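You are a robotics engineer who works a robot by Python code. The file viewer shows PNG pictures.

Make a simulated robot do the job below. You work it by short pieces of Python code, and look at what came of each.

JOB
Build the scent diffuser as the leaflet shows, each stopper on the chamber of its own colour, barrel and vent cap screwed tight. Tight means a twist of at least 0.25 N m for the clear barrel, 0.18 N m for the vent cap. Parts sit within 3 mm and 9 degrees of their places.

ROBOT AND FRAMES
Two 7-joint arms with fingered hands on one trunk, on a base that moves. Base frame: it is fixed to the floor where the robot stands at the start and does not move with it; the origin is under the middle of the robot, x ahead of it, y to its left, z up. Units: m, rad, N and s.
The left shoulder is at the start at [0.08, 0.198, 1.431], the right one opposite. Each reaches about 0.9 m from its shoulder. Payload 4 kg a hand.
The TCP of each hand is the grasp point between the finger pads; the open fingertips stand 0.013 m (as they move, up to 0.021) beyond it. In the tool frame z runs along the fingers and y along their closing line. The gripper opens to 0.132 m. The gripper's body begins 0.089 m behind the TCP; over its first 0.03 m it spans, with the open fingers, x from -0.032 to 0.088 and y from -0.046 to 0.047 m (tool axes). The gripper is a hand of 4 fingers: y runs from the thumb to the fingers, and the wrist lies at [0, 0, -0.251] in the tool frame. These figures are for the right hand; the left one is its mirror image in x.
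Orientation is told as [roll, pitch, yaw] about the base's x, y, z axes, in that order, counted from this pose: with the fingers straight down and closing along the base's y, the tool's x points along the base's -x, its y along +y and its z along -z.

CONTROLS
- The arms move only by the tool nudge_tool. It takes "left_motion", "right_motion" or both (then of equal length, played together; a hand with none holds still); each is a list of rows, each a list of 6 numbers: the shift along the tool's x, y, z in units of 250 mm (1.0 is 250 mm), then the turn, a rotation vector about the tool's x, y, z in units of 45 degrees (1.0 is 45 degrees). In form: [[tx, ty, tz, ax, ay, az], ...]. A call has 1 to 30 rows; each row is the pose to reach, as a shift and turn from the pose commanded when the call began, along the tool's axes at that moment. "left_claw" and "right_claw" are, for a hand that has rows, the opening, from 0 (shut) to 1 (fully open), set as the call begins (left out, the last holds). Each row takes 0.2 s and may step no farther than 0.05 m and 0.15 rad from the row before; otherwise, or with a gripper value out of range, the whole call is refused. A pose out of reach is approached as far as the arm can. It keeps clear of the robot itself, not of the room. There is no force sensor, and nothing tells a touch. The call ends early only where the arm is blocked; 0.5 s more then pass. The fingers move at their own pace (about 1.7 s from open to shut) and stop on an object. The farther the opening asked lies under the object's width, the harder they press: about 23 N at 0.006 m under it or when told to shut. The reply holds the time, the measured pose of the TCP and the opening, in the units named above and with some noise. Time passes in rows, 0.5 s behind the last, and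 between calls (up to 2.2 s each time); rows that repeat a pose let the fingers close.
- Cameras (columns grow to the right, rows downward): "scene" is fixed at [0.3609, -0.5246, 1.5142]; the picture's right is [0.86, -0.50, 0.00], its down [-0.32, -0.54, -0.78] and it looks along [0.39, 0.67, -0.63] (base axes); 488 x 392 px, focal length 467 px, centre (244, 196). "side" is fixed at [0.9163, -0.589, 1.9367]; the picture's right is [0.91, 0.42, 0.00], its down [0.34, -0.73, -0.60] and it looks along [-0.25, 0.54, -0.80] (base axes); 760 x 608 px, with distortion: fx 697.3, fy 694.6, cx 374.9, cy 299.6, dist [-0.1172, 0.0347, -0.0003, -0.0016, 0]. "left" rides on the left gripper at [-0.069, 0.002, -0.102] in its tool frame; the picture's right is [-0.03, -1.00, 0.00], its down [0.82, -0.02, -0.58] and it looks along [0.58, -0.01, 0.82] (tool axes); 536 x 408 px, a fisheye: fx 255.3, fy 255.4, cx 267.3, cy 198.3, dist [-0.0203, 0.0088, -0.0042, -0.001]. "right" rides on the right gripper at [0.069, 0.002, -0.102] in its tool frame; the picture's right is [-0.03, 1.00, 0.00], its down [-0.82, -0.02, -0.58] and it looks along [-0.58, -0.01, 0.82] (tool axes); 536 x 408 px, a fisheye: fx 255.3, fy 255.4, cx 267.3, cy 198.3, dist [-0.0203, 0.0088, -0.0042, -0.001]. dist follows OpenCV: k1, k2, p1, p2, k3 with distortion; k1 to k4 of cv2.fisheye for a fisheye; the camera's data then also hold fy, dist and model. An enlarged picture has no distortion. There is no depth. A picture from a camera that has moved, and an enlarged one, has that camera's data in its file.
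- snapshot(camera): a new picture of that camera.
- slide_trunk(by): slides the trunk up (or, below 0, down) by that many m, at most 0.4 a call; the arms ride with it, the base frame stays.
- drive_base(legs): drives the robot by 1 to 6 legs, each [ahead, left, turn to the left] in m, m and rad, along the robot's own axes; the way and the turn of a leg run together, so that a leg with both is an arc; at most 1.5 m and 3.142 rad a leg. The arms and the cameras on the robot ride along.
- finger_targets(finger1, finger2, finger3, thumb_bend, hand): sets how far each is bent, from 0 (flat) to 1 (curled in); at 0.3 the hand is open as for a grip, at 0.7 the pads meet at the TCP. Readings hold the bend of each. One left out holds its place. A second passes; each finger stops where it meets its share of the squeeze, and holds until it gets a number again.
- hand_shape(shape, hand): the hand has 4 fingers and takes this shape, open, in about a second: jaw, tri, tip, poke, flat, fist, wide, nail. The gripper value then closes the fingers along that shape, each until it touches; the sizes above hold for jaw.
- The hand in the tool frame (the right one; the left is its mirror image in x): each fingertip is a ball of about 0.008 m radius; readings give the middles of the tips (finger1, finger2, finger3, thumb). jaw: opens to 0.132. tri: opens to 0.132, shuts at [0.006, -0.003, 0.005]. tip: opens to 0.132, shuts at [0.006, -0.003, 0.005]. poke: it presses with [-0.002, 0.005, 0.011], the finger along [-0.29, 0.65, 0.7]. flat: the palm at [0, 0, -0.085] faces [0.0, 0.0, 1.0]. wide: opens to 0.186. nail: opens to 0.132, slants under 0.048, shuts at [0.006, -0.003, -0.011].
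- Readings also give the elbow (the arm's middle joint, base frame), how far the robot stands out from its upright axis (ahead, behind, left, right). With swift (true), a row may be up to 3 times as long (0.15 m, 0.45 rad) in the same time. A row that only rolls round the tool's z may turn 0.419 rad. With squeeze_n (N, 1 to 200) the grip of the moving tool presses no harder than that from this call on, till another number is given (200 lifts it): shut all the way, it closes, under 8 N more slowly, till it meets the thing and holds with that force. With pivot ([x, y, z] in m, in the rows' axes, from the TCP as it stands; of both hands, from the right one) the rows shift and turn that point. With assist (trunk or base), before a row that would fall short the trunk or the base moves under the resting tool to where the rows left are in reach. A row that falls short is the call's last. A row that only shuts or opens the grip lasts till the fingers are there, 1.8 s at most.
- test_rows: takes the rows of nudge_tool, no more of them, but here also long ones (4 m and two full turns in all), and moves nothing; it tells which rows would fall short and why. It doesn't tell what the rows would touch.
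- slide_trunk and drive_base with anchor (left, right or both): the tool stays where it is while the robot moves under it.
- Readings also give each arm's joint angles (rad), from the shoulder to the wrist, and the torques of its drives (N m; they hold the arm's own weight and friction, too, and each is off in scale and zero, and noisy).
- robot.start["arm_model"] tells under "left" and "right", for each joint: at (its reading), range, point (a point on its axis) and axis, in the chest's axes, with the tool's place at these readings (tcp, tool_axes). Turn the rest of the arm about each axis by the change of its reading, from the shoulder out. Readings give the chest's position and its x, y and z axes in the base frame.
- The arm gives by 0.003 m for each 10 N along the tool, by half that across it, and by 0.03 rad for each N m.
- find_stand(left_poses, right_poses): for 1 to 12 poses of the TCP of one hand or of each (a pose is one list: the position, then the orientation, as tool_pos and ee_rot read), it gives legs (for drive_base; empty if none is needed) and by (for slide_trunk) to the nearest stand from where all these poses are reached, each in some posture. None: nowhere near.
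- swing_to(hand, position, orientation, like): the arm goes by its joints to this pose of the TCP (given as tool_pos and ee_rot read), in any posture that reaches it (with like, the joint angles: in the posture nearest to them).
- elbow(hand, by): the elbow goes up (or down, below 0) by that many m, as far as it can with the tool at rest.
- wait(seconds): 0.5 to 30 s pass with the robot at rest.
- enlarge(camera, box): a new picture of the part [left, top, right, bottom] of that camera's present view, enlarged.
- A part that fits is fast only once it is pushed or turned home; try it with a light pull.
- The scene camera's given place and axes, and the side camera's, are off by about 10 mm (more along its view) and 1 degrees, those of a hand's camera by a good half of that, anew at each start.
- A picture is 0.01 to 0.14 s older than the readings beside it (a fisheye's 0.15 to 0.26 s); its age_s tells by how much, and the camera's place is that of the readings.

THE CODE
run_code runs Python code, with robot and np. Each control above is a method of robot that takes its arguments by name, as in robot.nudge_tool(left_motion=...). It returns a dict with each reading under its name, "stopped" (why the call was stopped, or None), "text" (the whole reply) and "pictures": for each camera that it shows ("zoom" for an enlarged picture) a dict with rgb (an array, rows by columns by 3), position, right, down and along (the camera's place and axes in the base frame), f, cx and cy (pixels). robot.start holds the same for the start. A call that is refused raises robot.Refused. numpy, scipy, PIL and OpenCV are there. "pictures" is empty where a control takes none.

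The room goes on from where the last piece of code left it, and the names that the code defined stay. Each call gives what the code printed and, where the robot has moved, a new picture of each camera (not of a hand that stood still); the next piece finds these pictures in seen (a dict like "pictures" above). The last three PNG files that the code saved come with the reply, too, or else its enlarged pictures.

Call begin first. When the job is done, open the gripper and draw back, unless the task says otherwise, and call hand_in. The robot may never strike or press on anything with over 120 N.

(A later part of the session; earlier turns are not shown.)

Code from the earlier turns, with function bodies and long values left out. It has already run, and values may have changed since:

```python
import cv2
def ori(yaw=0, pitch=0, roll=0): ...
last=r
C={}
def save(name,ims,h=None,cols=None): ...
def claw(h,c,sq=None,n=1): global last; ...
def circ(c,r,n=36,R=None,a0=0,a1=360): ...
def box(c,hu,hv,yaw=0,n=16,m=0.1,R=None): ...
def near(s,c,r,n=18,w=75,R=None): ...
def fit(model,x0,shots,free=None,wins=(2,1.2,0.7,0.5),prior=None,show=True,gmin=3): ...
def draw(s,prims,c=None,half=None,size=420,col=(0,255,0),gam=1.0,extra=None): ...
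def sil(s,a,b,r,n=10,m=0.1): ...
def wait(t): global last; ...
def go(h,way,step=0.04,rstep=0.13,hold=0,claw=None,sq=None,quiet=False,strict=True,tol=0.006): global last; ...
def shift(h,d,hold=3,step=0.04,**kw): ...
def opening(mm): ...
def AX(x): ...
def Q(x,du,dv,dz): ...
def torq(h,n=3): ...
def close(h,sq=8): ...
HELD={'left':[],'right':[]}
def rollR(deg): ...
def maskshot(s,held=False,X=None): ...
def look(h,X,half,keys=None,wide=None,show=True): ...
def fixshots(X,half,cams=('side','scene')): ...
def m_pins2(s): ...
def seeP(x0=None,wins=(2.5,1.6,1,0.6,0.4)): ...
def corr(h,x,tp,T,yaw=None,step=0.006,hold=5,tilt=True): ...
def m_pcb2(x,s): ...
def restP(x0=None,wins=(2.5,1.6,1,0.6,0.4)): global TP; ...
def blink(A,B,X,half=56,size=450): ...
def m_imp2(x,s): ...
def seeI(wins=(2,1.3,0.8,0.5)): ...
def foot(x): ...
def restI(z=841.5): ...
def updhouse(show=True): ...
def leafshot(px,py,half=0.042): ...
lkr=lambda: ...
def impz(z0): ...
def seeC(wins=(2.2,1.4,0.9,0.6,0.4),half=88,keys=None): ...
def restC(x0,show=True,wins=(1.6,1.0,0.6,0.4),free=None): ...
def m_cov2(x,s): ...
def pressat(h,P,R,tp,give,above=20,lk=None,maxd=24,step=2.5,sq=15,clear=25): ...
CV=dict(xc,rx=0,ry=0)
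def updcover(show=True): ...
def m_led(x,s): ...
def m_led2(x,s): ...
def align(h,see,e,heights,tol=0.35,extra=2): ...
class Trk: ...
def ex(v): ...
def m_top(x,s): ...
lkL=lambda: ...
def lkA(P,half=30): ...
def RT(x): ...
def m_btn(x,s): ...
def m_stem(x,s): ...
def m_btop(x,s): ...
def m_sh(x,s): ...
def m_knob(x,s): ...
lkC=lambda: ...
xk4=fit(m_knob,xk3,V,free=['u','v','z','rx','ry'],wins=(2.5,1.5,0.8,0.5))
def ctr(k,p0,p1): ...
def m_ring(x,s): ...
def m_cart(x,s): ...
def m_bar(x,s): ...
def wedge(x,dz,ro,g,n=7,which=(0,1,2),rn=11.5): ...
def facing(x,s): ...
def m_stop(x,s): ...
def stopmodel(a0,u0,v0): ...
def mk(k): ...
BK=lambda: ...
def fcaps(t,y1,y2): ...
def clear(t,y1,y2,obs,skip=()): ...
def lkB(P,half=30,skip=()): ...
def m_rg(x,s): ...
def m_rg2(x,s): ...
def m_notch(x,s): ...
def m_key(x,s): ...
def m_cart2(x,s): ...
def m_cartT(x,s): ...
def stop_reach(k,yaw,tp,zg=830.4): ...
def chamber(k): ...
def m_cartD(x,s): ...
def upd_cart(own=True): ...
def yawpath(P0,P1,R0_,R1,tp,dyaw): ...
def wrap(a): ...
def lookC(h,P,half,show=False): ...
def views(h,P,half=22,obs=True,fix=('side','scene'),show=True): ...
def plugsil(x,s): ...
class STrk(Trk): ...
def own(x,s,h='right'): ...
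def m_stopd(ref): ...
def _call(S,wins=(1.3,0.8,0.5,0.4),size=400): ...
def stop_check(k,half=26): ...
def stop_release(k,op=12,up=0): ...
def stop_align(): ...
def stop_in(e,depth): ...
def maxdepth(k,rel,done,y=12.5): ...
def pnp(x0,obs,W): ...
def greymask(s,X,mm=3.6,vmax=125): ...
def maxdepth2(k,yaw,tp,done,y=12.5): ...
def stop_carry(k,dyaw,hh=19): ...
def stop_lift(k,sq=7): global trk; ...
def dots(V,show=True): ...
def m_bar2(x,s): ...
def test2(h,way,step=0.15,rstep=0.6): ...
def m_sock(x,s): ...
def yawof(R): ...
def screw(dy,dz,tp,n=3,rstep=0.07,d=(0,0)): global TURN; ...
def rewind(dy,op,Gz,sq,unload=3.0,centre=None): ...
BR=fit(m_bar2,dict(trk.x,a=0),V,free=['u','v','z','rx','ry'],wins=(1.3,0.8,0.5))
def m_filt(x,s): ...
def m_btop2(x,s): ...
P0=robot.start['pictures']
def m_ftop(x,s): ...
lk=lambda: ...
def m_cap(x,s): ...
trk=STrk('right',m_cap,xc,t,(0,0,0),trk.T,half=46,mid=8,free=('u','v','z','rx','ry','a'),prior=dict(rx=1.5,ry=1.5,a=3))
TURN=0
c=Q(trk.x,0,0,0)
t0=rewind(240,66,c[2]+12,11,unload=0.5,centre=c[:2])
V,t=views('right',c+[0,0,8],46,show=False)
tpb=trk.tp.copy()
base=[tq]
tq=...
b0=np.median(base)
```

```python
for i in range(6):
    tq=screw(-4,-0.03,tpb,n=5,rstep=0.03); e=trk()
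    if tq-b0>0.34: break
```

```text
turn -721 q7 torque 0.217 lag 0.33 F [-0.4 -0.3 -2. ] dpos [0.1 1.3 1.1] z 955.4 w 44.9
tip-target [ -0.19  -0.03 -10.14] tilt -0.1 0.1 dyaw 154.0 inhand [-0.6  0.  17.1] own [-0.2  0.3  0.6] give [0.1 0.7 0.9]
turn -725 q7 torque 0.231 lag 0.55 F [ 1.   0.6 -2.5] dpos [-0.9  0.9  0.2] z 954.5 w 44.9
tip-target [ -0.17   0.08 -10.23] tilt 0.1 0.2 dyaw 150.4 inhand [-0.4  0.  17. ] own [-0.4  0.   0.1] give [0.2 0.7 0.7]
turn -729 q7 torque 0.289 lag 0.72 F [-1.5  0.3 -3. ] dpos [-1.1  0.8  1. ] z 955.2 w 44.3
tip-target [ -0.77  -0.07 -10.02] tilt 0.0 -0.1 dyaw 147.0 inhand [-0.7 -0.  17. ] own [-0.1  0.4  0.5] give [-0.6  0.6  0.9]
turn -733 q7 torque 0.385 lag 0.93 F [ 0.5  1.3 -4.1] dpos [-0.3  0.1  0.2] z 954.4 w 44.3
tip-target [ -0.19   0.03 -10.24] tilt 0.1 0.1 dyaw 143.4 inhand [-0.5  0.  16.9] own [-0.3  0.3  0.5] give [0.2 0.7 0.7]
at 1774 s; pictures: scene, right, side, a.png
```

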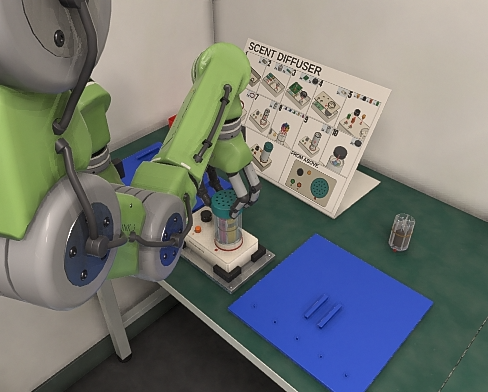

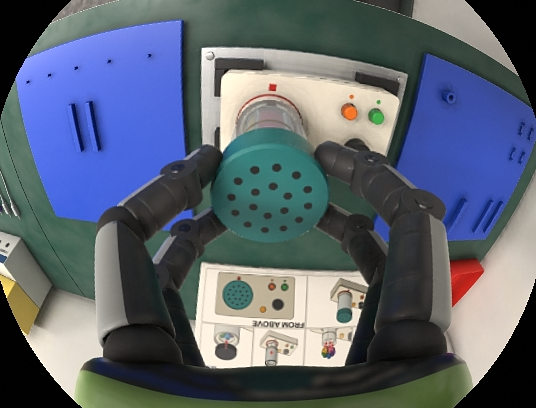

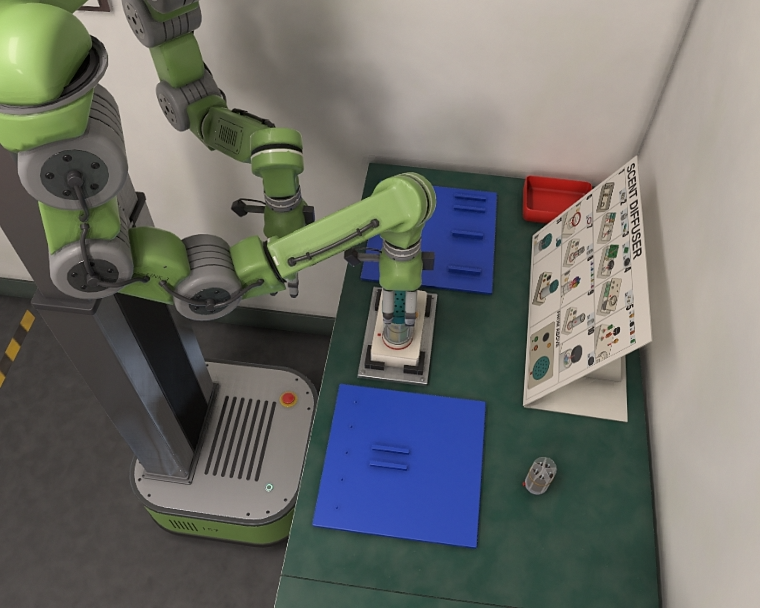

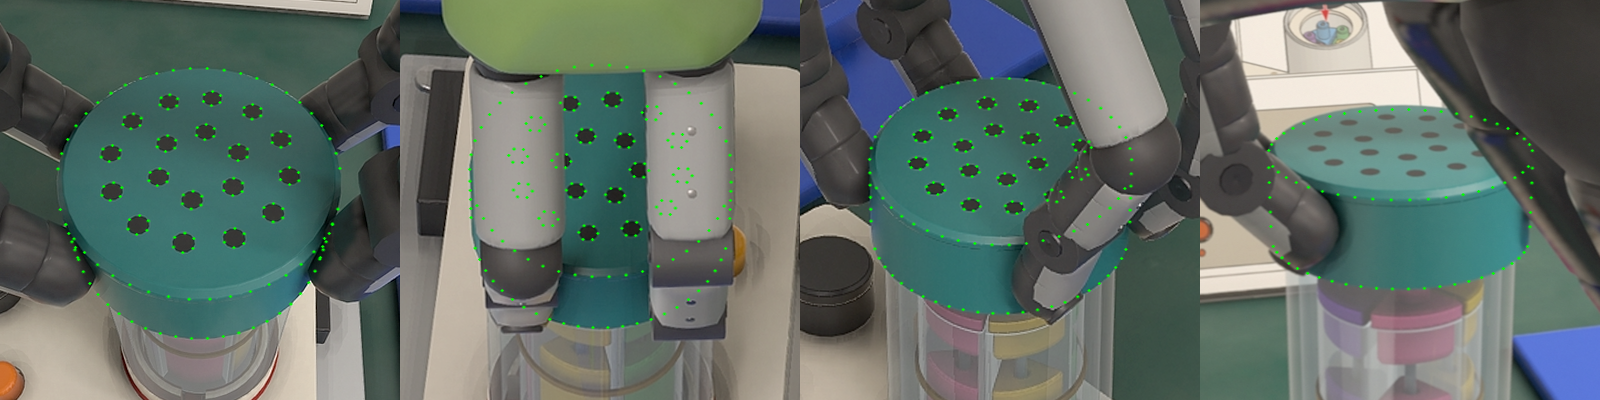

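```python
a=torq('right',6)[6]; claw('right',opening(66)); wait(0.5); b=torq('right',6); print('held %.3f released %.3f -> net %.3f'%(a,b[6],a-b[6]))
e=trk()
t0=b; close('right',11); e=trk()
for i in range(4):
    tq=screw(-1.5,0,tpb,n=4,rstep=0.03); e=trk()
    if abs(tq)>0.26: break
```

```text
held 0.343 released 0.065 -> net 0.278
tip-target [ -0.2    0.12 -10.29] tilt 0.2 0.2 dyaw 143.3 inhand [-0.3  0.3 15.8] own [-0.3  0.3  0.4] give [ 0.4  0.5 -0.5]
closed 0.0449 [[18.5, 28.9, 4.8], [-17.7, 31.4, 5.4], [-18.2, -29.6, 5.1], [19.3, -29.5, 5.1]]
tip-target [ -0.14   0.04 -10.16] tilt 0.0 0.1 dyaw 143.3 inhand [-0.4  0.2 15.3] own [-0.3  0.3  0.4] give [ 0.4  0.6 -0.8]
turn -734 q7 torque 0.112 lag 0.14 F [-1.2 -0.8  0.8] dpos [-0.6 -0.  -0.6] z 953.6 w 44.8
tip-target [ -0.67  -0.05 -10.08] tilt -0.0 -0.1 dyaw 142.9 inhand [-0.6  0.2 15.3] own [-0.1  0.3  0.5] give [-0.3  0.5 -0.8]
turn -736 q7 torque 0.295 lag 0.50 F [-1.   0.8  0.6] dpos [ 0.2  0.1 -1.1] z 953.1 w 44.8
tip-target [ -0.82   0.08 -10.  ] tilt -0.0 -0.1 dyaw 142.1 inhand [-0.5  0.  15.3] own [0.4 0.2 0.5] give [-0.4  0.8 -0.7]
at 1788 s; pictures: scene, right, side, a.png
```

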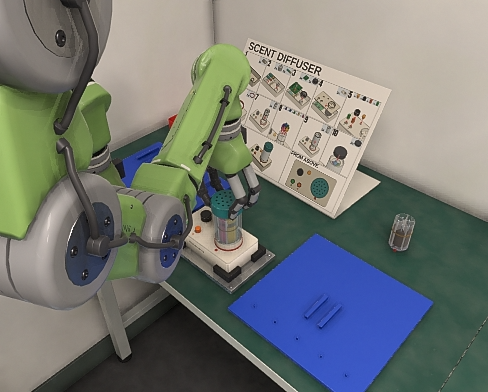

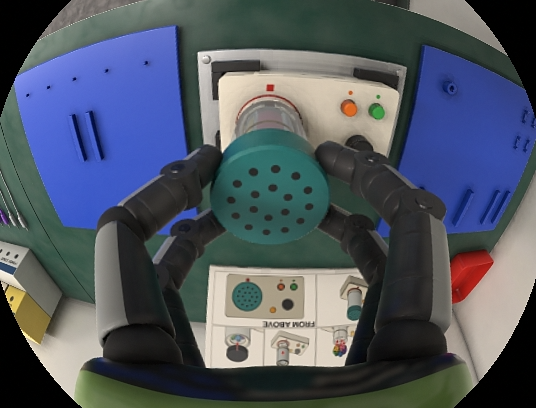

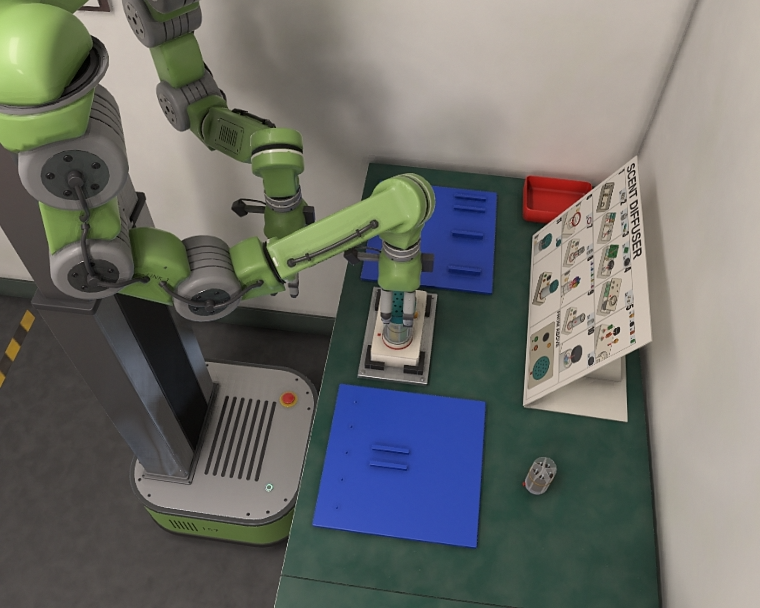

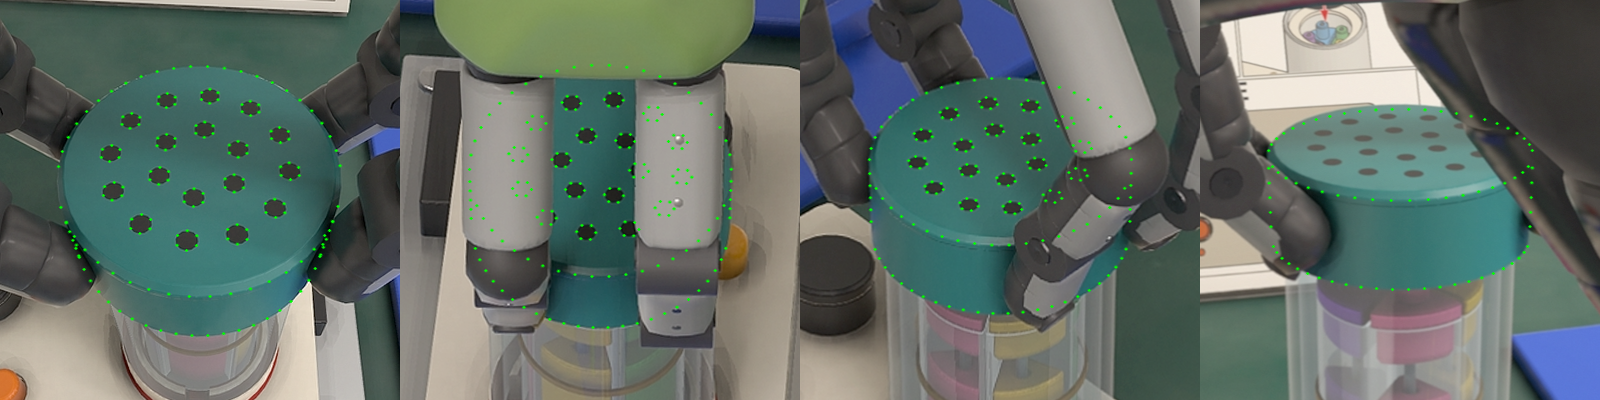

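```python
for i in range(4):
    tq=screw(-3,-0.02,tpb,n=5,rstep=0.03)
    if tq>0.35: break
e=trk()
a=torq('right',6)[6]; claw('right',opening(70)); wait(0.5); b=torq('right',6); print('held %.3f released %.3f -> net %.3f'%(a,b[6],a-b[6]))
HELD['right']=[]
shift('right',[0,0,50],step=0.01,hold=3)
P=trk.T+[0,0,0]; V,t=views('right',P,46,show=False)
for s in V: greymask(s,P)
CP=fit(m_cap,dict(trk.x),V,free=['u','v','z','rx','ry','a'],wins=(1.3,0.8,0.5))
save('a.png',[draw(s,m_cap(CP,s),P,46,400,gam=0.8) for s in V])
```

```text
turn -739 q7 torque 0.369 lag 0.97 F [ 0.4 -0.1  3. ] dpos [-0.2  0.  -0.7] z 953.5 w 44.7
tip-target [-0.86  0.22 -9.85] tilt -0.0 -0.3 dyaw 140.1 inhand [-0.4  0.3 15.6] own [ 0.8 -0.1 -0.2] give [-0.3  0.6 -0.2]
held 0.342 released 0.082 -> net 0.260
u=652.55(±0.07) v=-126.06(±0.05) z=937.63(±0.06) rx=0.16(±0.12) ry=0.11(±0.16) a=139.92(±0.15) | inl 395/636 med 0.13
at 1801 s; pictures: scene, right, side, a.png
```

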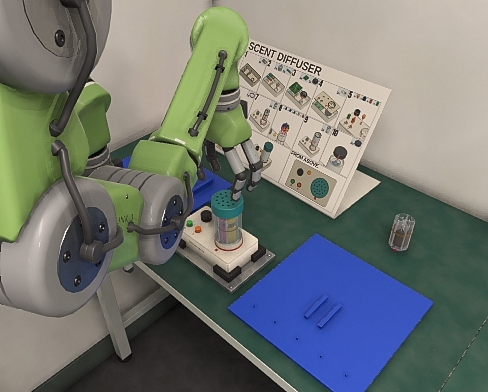

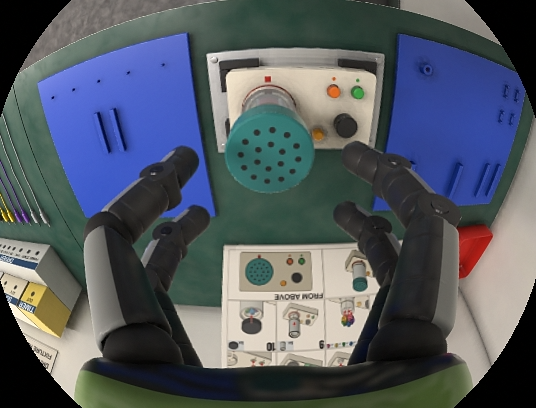

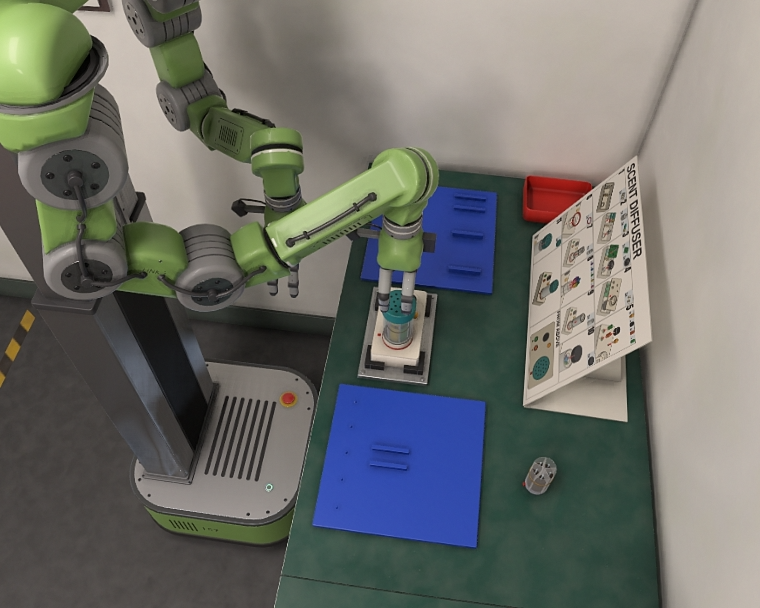

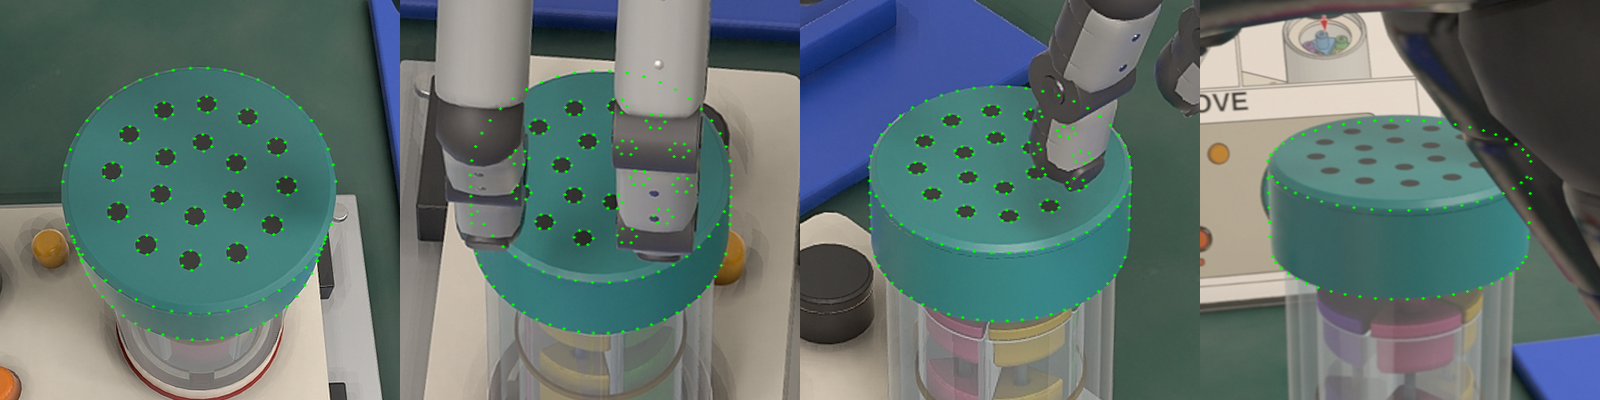

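```python
go('right',[([0.62,-0.17,1.04],ori(0)),([0.50,-0.30,1.04],ori(0))],claw=1.0,hold=3)
go('left',[([0.45,0.04,1.02],ori(180))],hold=3)
F=fixshots(Q(CV,0,0,20),95)
for s in F: maskshot(s,True)
def m_cv3(x,s): return [p for p in m_cov2(x,s) if len(p[0])==18]+box(Q(x,-33.96,-35.9,0),2.9,2.9,n=3,R=AX(x),m=0.2)+[circ(Q(x,-34.98,dv,0),1.9,8) for dv in(56.8,30.9)]
cv=fit(m_cv3,CV,F,free=['u','v','z','a','rx','ry'],wins=(1.3,0.9,0.6))
def rel_(name,x,du,dv): print('   ',name,'off its hole',(np.array([x['u'],x['v']])-Q(cv,du,dv,0)[:2]).round(2),'height over cover %.1f'%(x['z']-cv['z']))
F2=fixshots(Q(CV,0,40,8),45)
for nm,dv in(('orange',30.73),('green',56.59)):
    p=Q(cv,-22.28,dv,9); rel_(nm,fit(m_btop,dict(u=p[0],v=p[1],z=p[2],rx=0,ry=0),F2,free=['u','v','z'],show=False),-22.28,dv)
rel_('knob',fit(m_knob,xk4,F2,free=['u','v','z','rx','ry'],show=False),13.55,44.59)
F3=fixshots(Q(CV,0,-36,55),70)
rel_('cap',fit(m_cap,CP,F3,free=['u','v','z','rx','ry','a']),-0.05,-35.94)
rel_('barrel',fit(lambda x,s:m_bar2(x,s)[2:],BR,F3,free=['u','v','z']),-0.05,-35.94)
rel_('ring',fit(lambda x,s:[near(s,Q(x,0,0,0),28.45,16,65)],dict(u=BR['u'],v=BR['v'],z=851.3),F3,prior=dict(z=0.3)),-0.05,-35.94)
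S,t=look('left',Q(CV,0,-10,40),95,['jig','cover','matA'],show=False); S2,t=look('right',Q(CV,0,-10,40),95,['jig','cover','matB'],show=False)
save('a.png',[draw(s,[],Q(CV,0,-8,42),95,560,gam=0.8) for s in (F[0],F[1],S[0])])
now={c:robot.snapshot(camera=c)['pictures'][c]['rgb'] for c in('side','scene')}
save('b.png',[np.dstack([cv2.cvtColor(P0['side']['rgb'],cv2.COLOR_RGB2GRAY)]+[cv2.cvtColor(now['side'],cv2.COLOR_RGB2GRAY)]*2),P0['side']['rgb']])
```

```text
right pos [ 497.1 -299.7 1039. ] dpos [-2.9  0.3 -1. ] drot(deg) [-0.    0.11  0.09] w 132.1
left pos [ 450.7   40.6 1021.8] dpos [0.7 0.6 1.8] drot(deg) [0.29 0.   0.07] w 130.9
u=653.06(±0.04) v=-90.46(±0.18) z=851.32(±0.24) a=-1.14(±0.07) rx=-0.09(±0.11) ry=0.08(±0.23) | inl 82/146 med 0.04
    orange off its hole [ 0.39 -0.5 ] height over cover 8.1
    green off its hole [-0.28 -1.12] height over cover 10.2
    knob off its hole [  0.71 -14.37] height over cover 22.1
u=652.42(±0.07) v=-127.39(±0.24) z=938.97(±0.31) rx=-0.24(±0.15) ry=0.10(±0.20) a=139.87(±0.19) | inl 193/372 med 0.06
    cap off its hole [ 0.12 -1.  ] height over cover 87.7
u=652.23(±0.07) v=-126.50(±0.12) z=855.11(±0.16) | inl 76/96 med 0.07
    barrel off its hole [-0.07 -0.11] height over cover 3.8
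u=652.47(±0.10) v=-126.41(±0.16) z=851.55(±0.20) | inl 32/32 med 0.03
    ring off its hole [ 0.16 -0.02] height over cover 0.2
at 1805 s; pictures: scene, right, left, side, a.png, b.png
```

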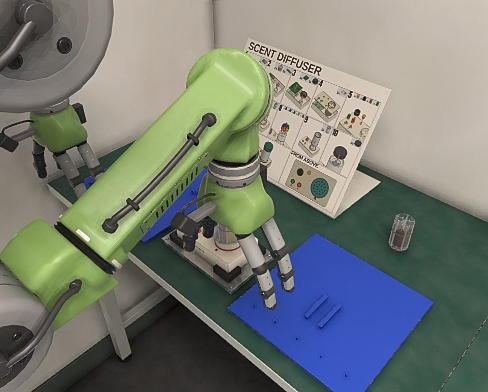

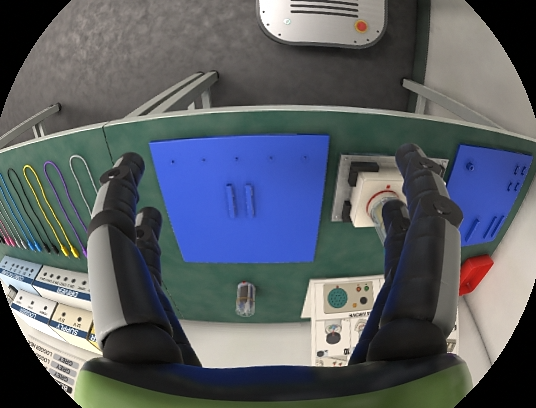

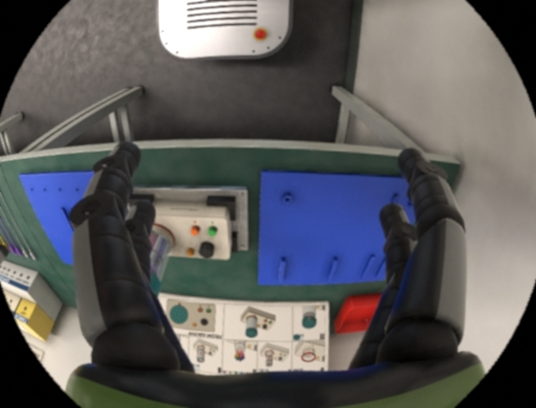

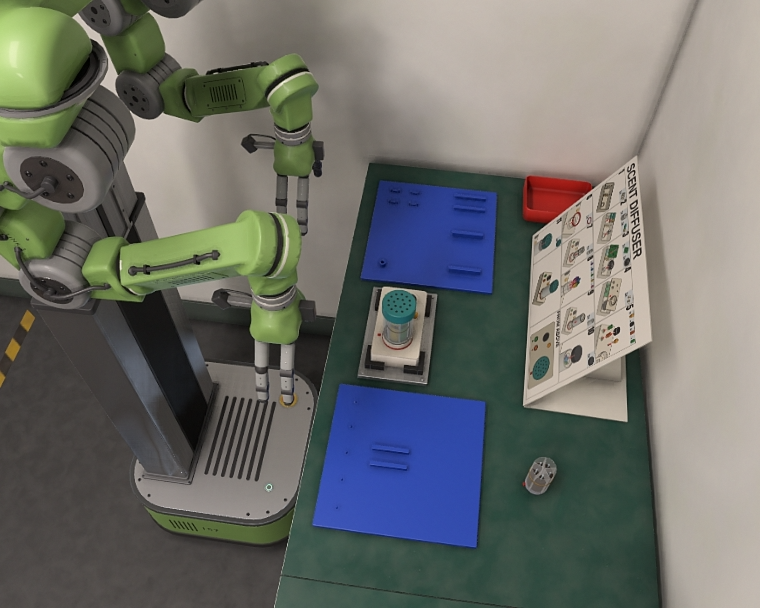

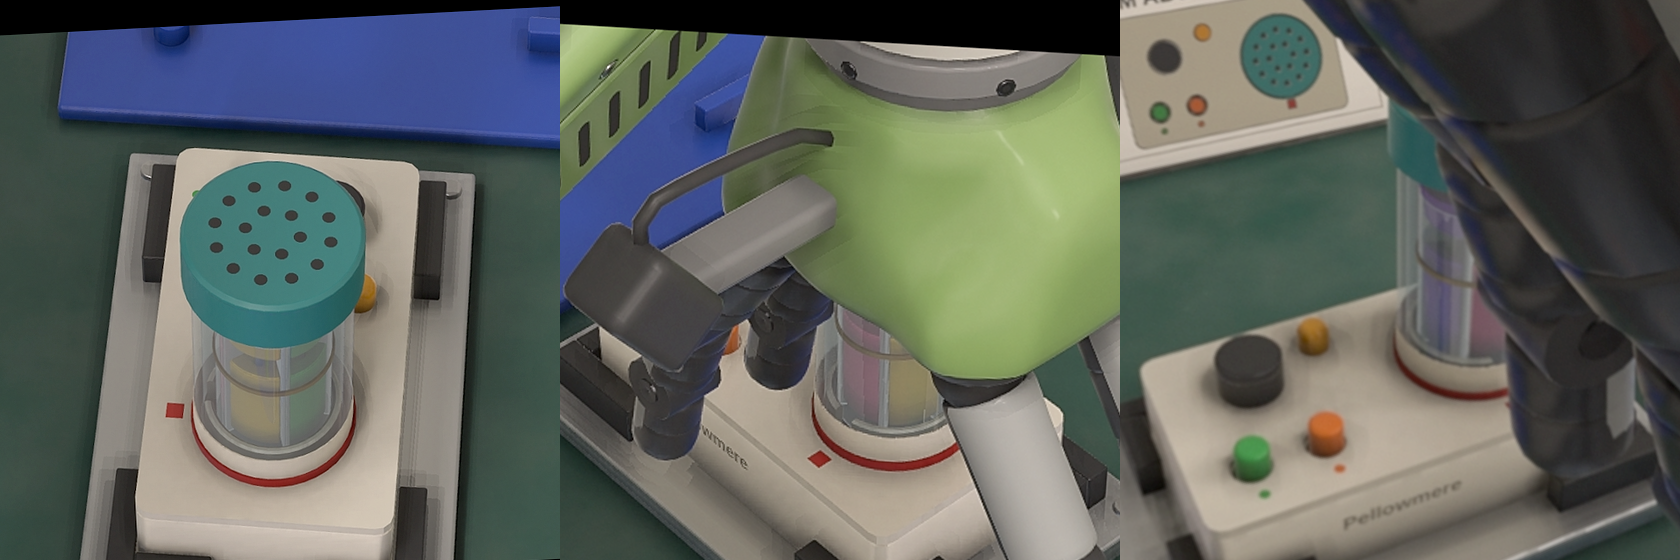

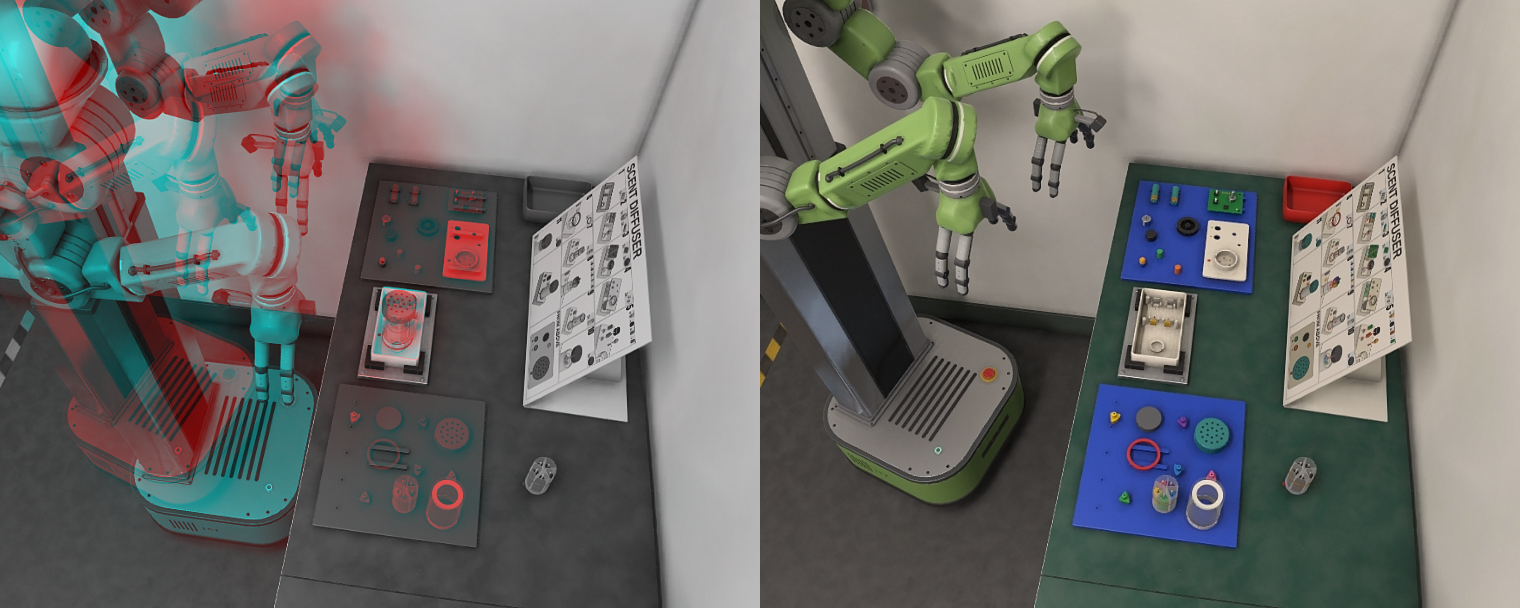

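```python
go('left',[([0.50,0.08,0.98],ori(150))],hold=2,quiet=True)
go('right',[([0.47,-0.20,1.0],ori(0)),([0.47,-0.13,0.95],ori(0))],hold=4,quiet=True)
Pc=Q(cv,0,40,8); KE=['jig','cover','matA','matB']; wide=[(Q(cv,0,0,-10),110)]
W=[fixshots(Pc,50,('scene',))[0],look('right',Pc,50,KE,wide,show=True)[0][0],look('left',Pc,50,KE,wide,show=True)[0][0]]
prim=[[],[],[]]
def chk(nm,model,x0,du,dv,free=('u','v','z')):
    x=fit(model,x0,W,free=list(free),wins=(1.5,1,0.6)); rel_(nm,x,du,dv)
    for p,s in zip(prim,W): p+=model(x,s)
for nm,dv in(('orange',30.73),('green',56.59)):
    p=Q(cv,-22.28,dv,9); chk(nm,m_btop,dict(u=p[0],v=p[1],z=p[2],rx=0,ry=0),-22.28,dv)
p=Q(cv,13.55,44.59,1.8); chk('knob',m_knob,dict(u=p[0],v=p[1],z=p[2],rx=0,ry=0),13.55,44.59,('u','v','z','rx','ry'))
p=Q(cv,25.53,15.78,0); chk('lamp',lambda x,s:[near(s,Q(x,0,0,0),5.9,12,60)]+sil(s,Q(x,0,0,1),Q(x,0,0,7),5.9,4,0.1),dict(u=p[0],v=p[1],z=p[2]),25.53,15.78)
Pb=Q(cv,0,-36,52); W2=[fixshots(Pb,66,('scene',))[0],look('right',Pb,66,KE,wide,show=False)[0][0],look('left',Pb,66,KE,wide,show=False)[0][0]]
save('a.png',[draw(s,p,Pc,48,520,gam=0.8) for s,p in zip(W,prim)]+[draw(s,[],Pb,64,520,gam=0.8) for s in W2],cols=3)
```

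```text
loc right [ 469.4 -128.   953.2] -cmd [-0.6  2.   3.2] [-0.03  0.15  0.14] -meas [0.  0.6 0. ] [-0.03  0.03  0.05] inl 271/406
loc left [502.   79.5 980.2] -cmd [ 2.  -0.5  0.2] [ 0.52 -0.19  0.12] -meas [ 0.2 -0.2 -0.7] [ 0.04  0.02 -0.03] inl 164/286
u=631.75(±0.08) v=-59.65(±0.06) z=860.42(±0.09) | inl 76/108 med 0.12
    orange off its hole [ 0.35 -0.36] height over cover 9.1
u=632.15(±0.08) v=-33.76(±0.07) z=860.38(±0.10) | inl 81/108 med 0.15
    green off its hole [ 0.24 -0.32] height over cover 9.1
u=667.85(±0.09) v=-46.31(±0.08) z=853.08(±0.07) rx=0.44(±0.35) ry=-0.12(±0.39) | inl 131/192 med 0.16
    knob off its hole [ 0.36 -0.17] height over cover 1.8
u=679.51(±0.12) v=-74.81(±0.09) z=851.42(±0.12) | inl 47/60 med 0.08
    lamp off its hole [0.61 0.38] height over cover 0.1
at 1809 s; pictures: scene, right, left, side, a.png
```

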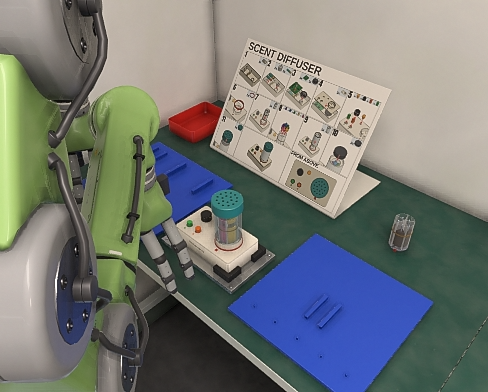

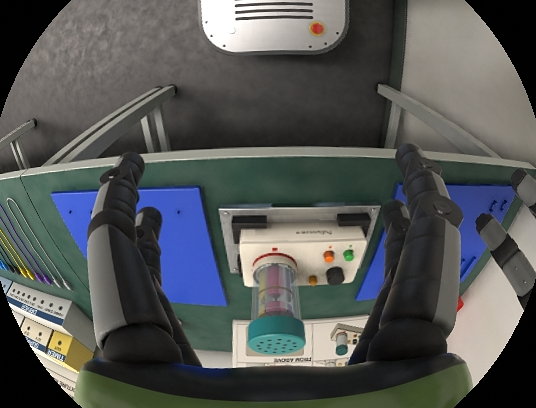

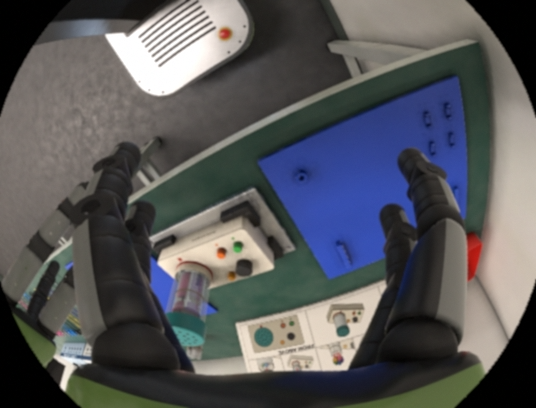

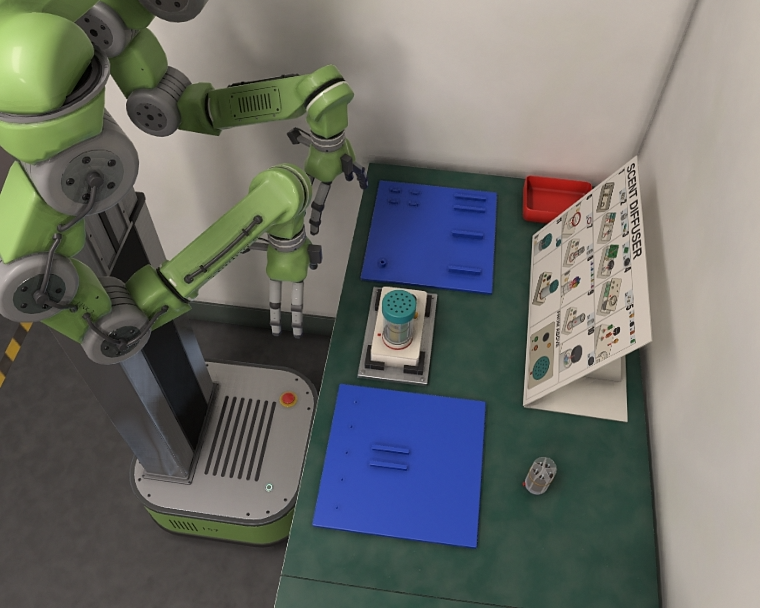

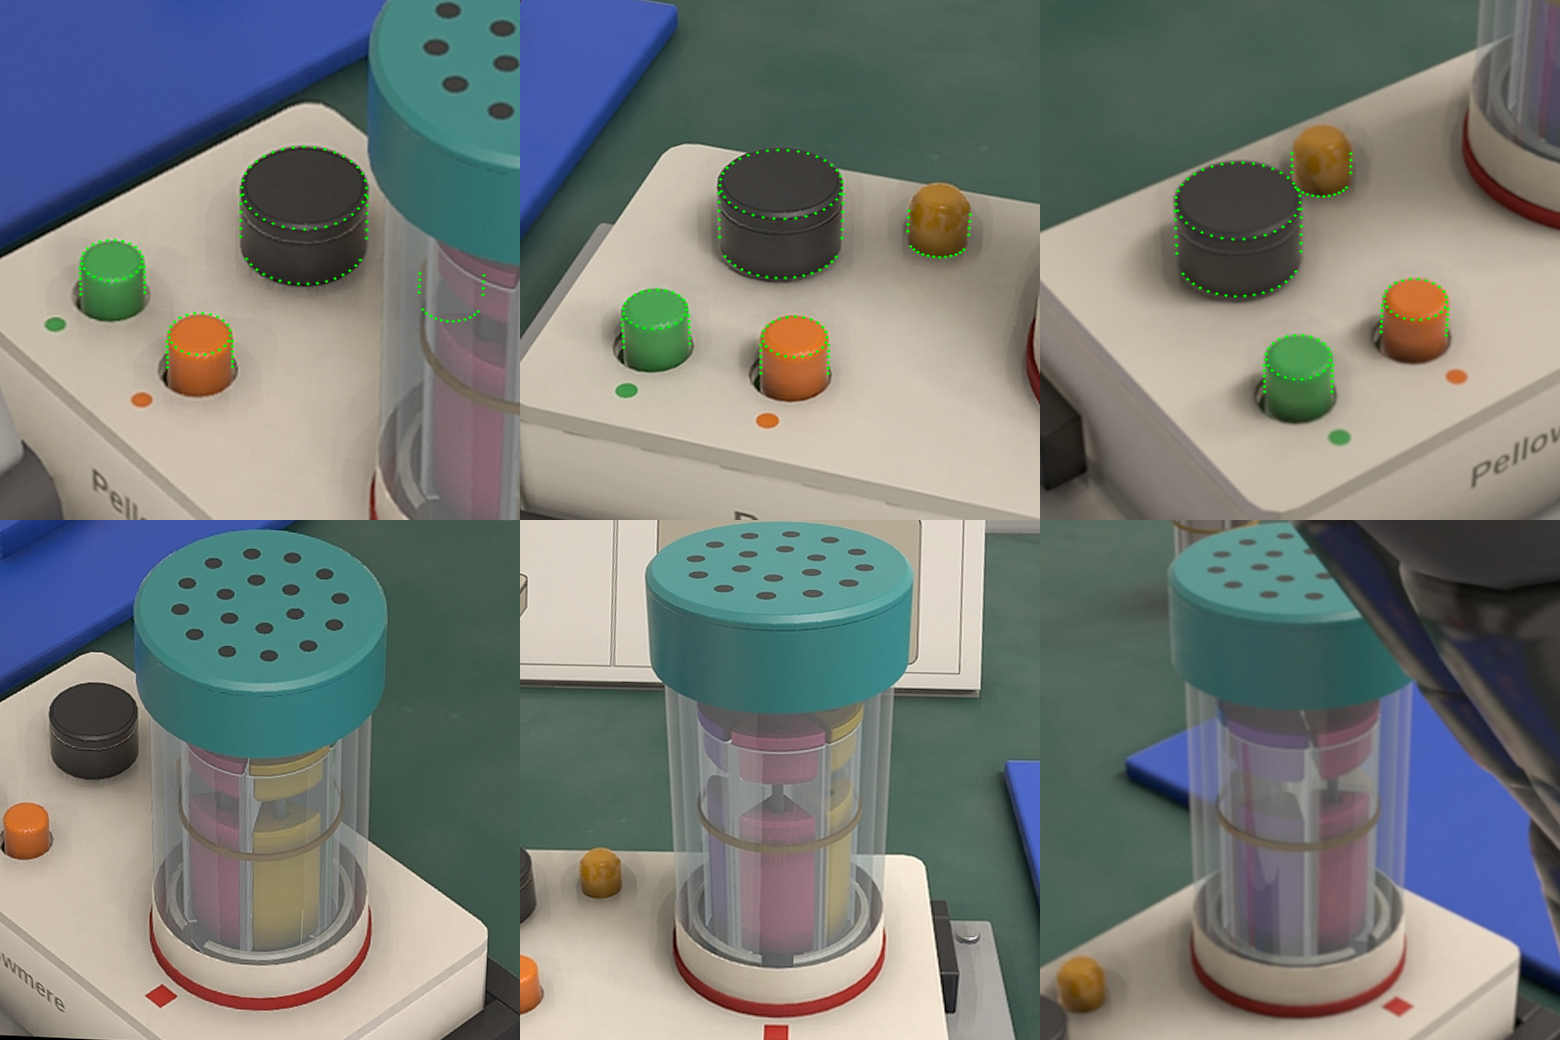

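```python
from PIL import Image
r = robot.wait(seconds=2)
print(r["text"][:1500])
for cam in ["scene","side"]:
    p = robot.snapshot(camera=cam)["pictures"][cam]
    im = Image.fromarray(np.asarray(p["rgb"]).astype(np.uint8))
    im = im.resize((im.width*2, im.height*2), Image.LANCZOS)
    im.save(f"final_{cam}.png")
```

```text
clock: 1811.3
left_tool_pos: [0.4554, 0.2258, 0.9769]
left_ee_rot: [-0.009, -0.001, 2.926]
left_grip_width: 0.1309
left_shape: jaw
left_bend: [0.3, 0.3, 0.3, 0.3]
left_fingertips: [[-0.0182, 0.0741, 0.0057], [0.0178, 0.0729, 0.005], [0.0174, -0.0723, 0.0052], [-0.0179, -0.0738, 0.0049]]
left_joint angles: [-0.086, -1.016, 1.105, 1.792, 2.22, 2.403, 0.216]
left_joint torques: [1.97, -0.2, 7.85, 6.99, 0.09, -0.02, 0.05]
left_elbow: [0.1621, 0.1563, 1.1707]
right_tool_pos: [0.4862, 0.0178, 0.9502]
right_ee_rot: [0.0, 0.002, 0.307]
right_grip_width: 0.1321
right_shape: jaw
right_bend: [0.3, 0.3, 0.3, 0.3]
right_fingertips: [[0.0178, 0.0745, 0.0064], [-0.0183, 0.0738, 0.0062], [-0.0179, -0.0736, 0.0047], [0.0179, -0.0739, 0.0061]]
right_joint angles: [-0.768, -0.705, 0.826, 1.798, 2.175, 2.478, 1.372]
right_joint torques: [-0.11, 1.56, 7.78, 6.23, 0.11, -0.02, 0.15]
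right_elbow: [0.3457, -0.2466, 1.1344]
trunk travel left (down, up): [-0.832, 0.008]
robot x, y, heading: [0.2366, -0.0337, 0.311]
stands out: [0.355, 0.275, 0.275, 0.358]
chest position: [0.2332, -0.035, 1.4222]
chest axes: [[0.9526, 0.3041, -0.0003], [-0.3041, 0.9526, -0.0002], [0.0003, 0.0003, 1.0]]
at 1811 s; pictures: scene, side, final_scene.png, final_side.png
```

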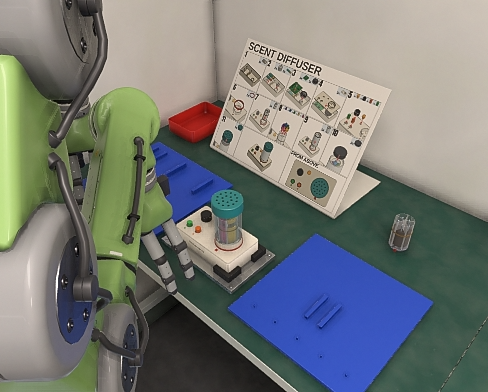

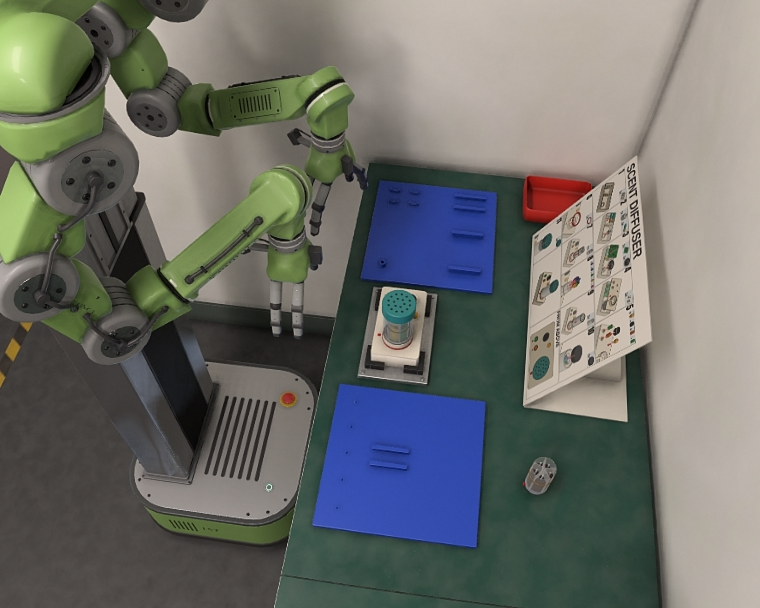

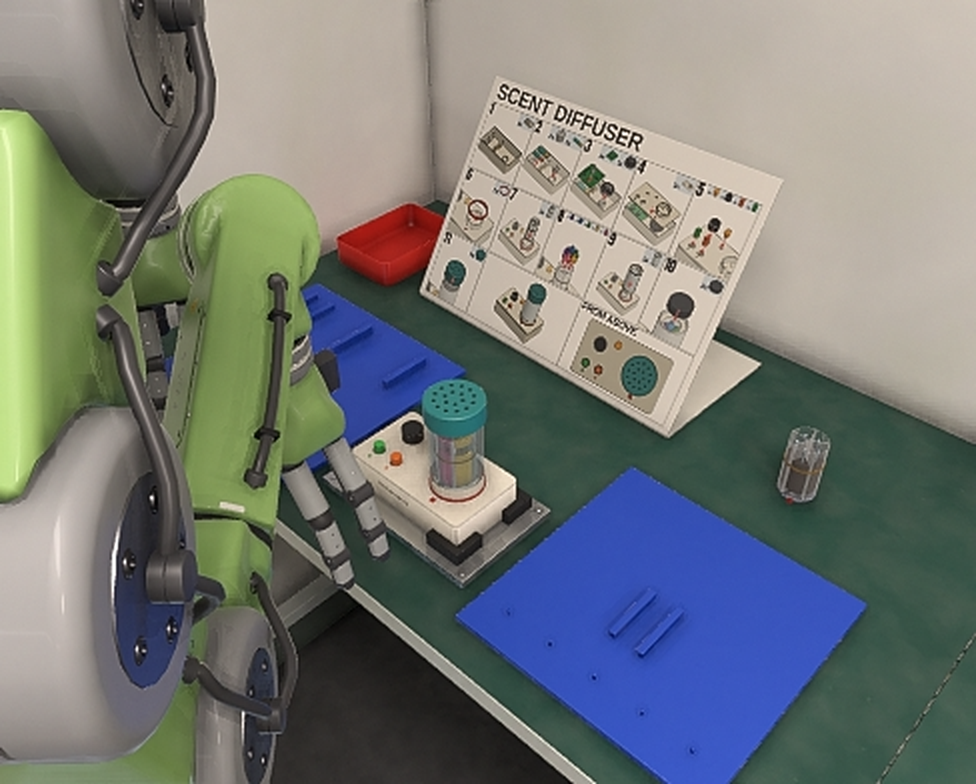

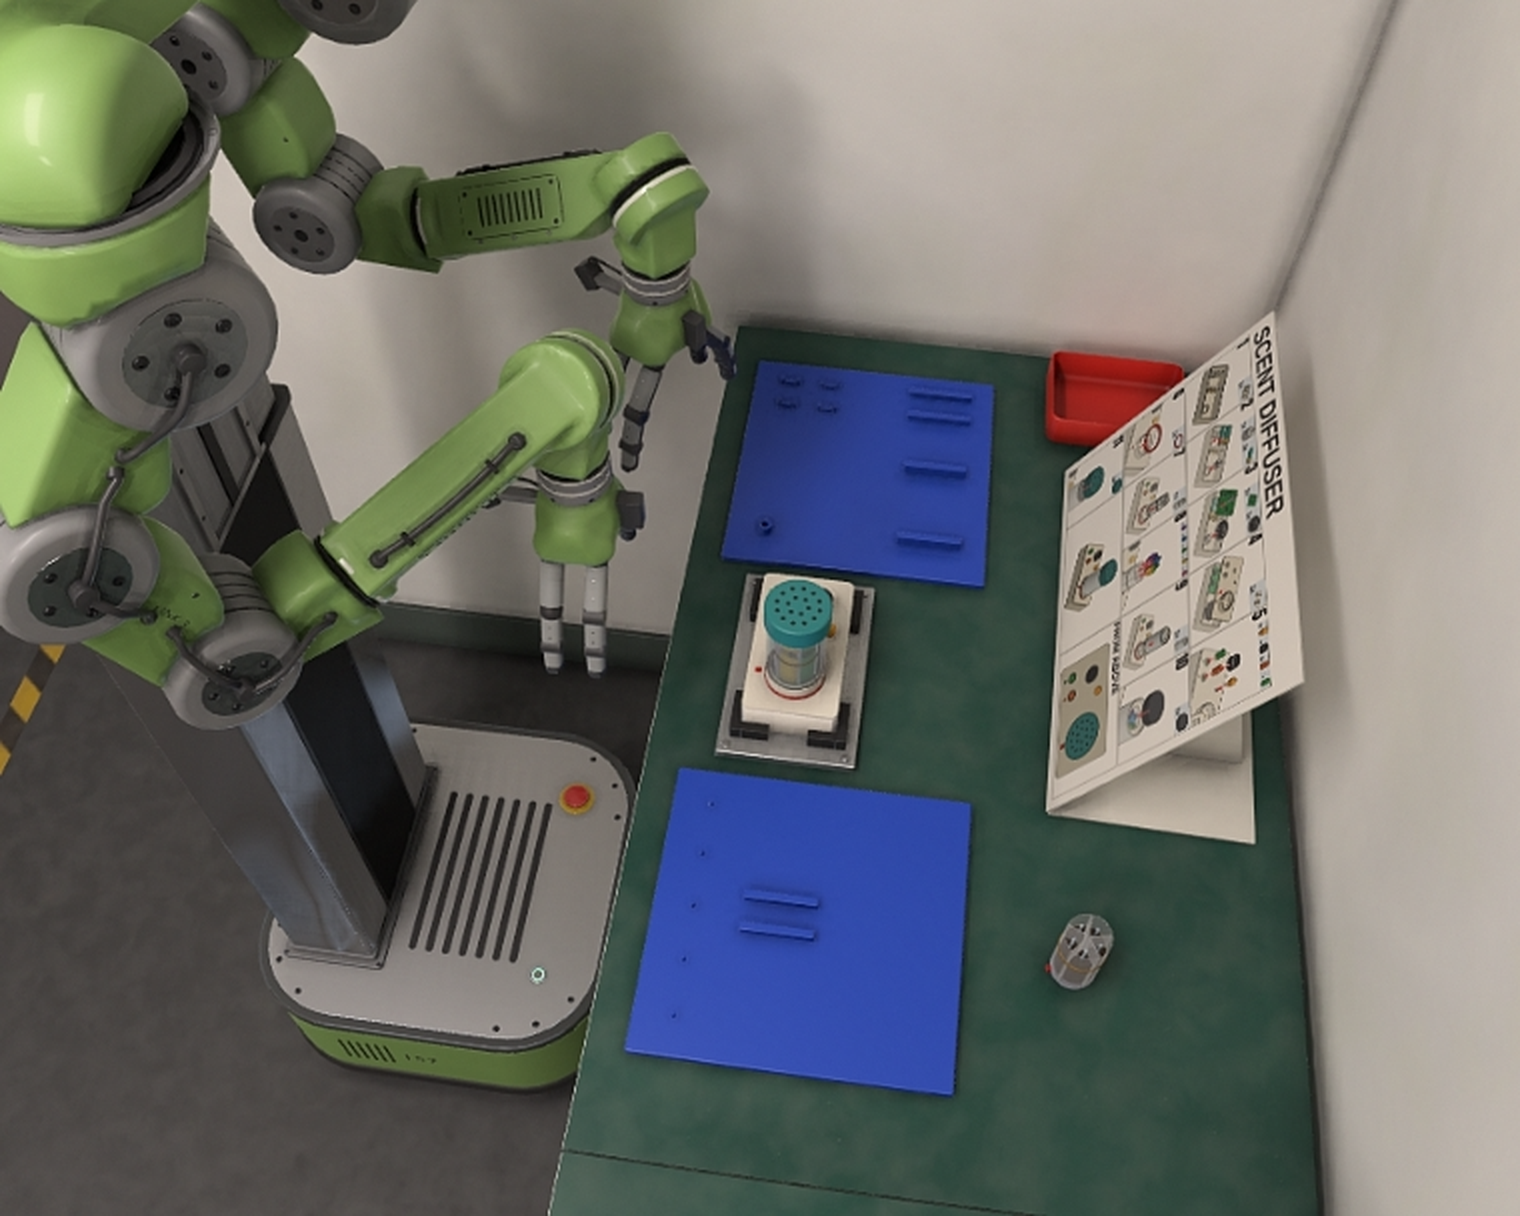

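Request:
hand_in()

```text
Handed in.
```

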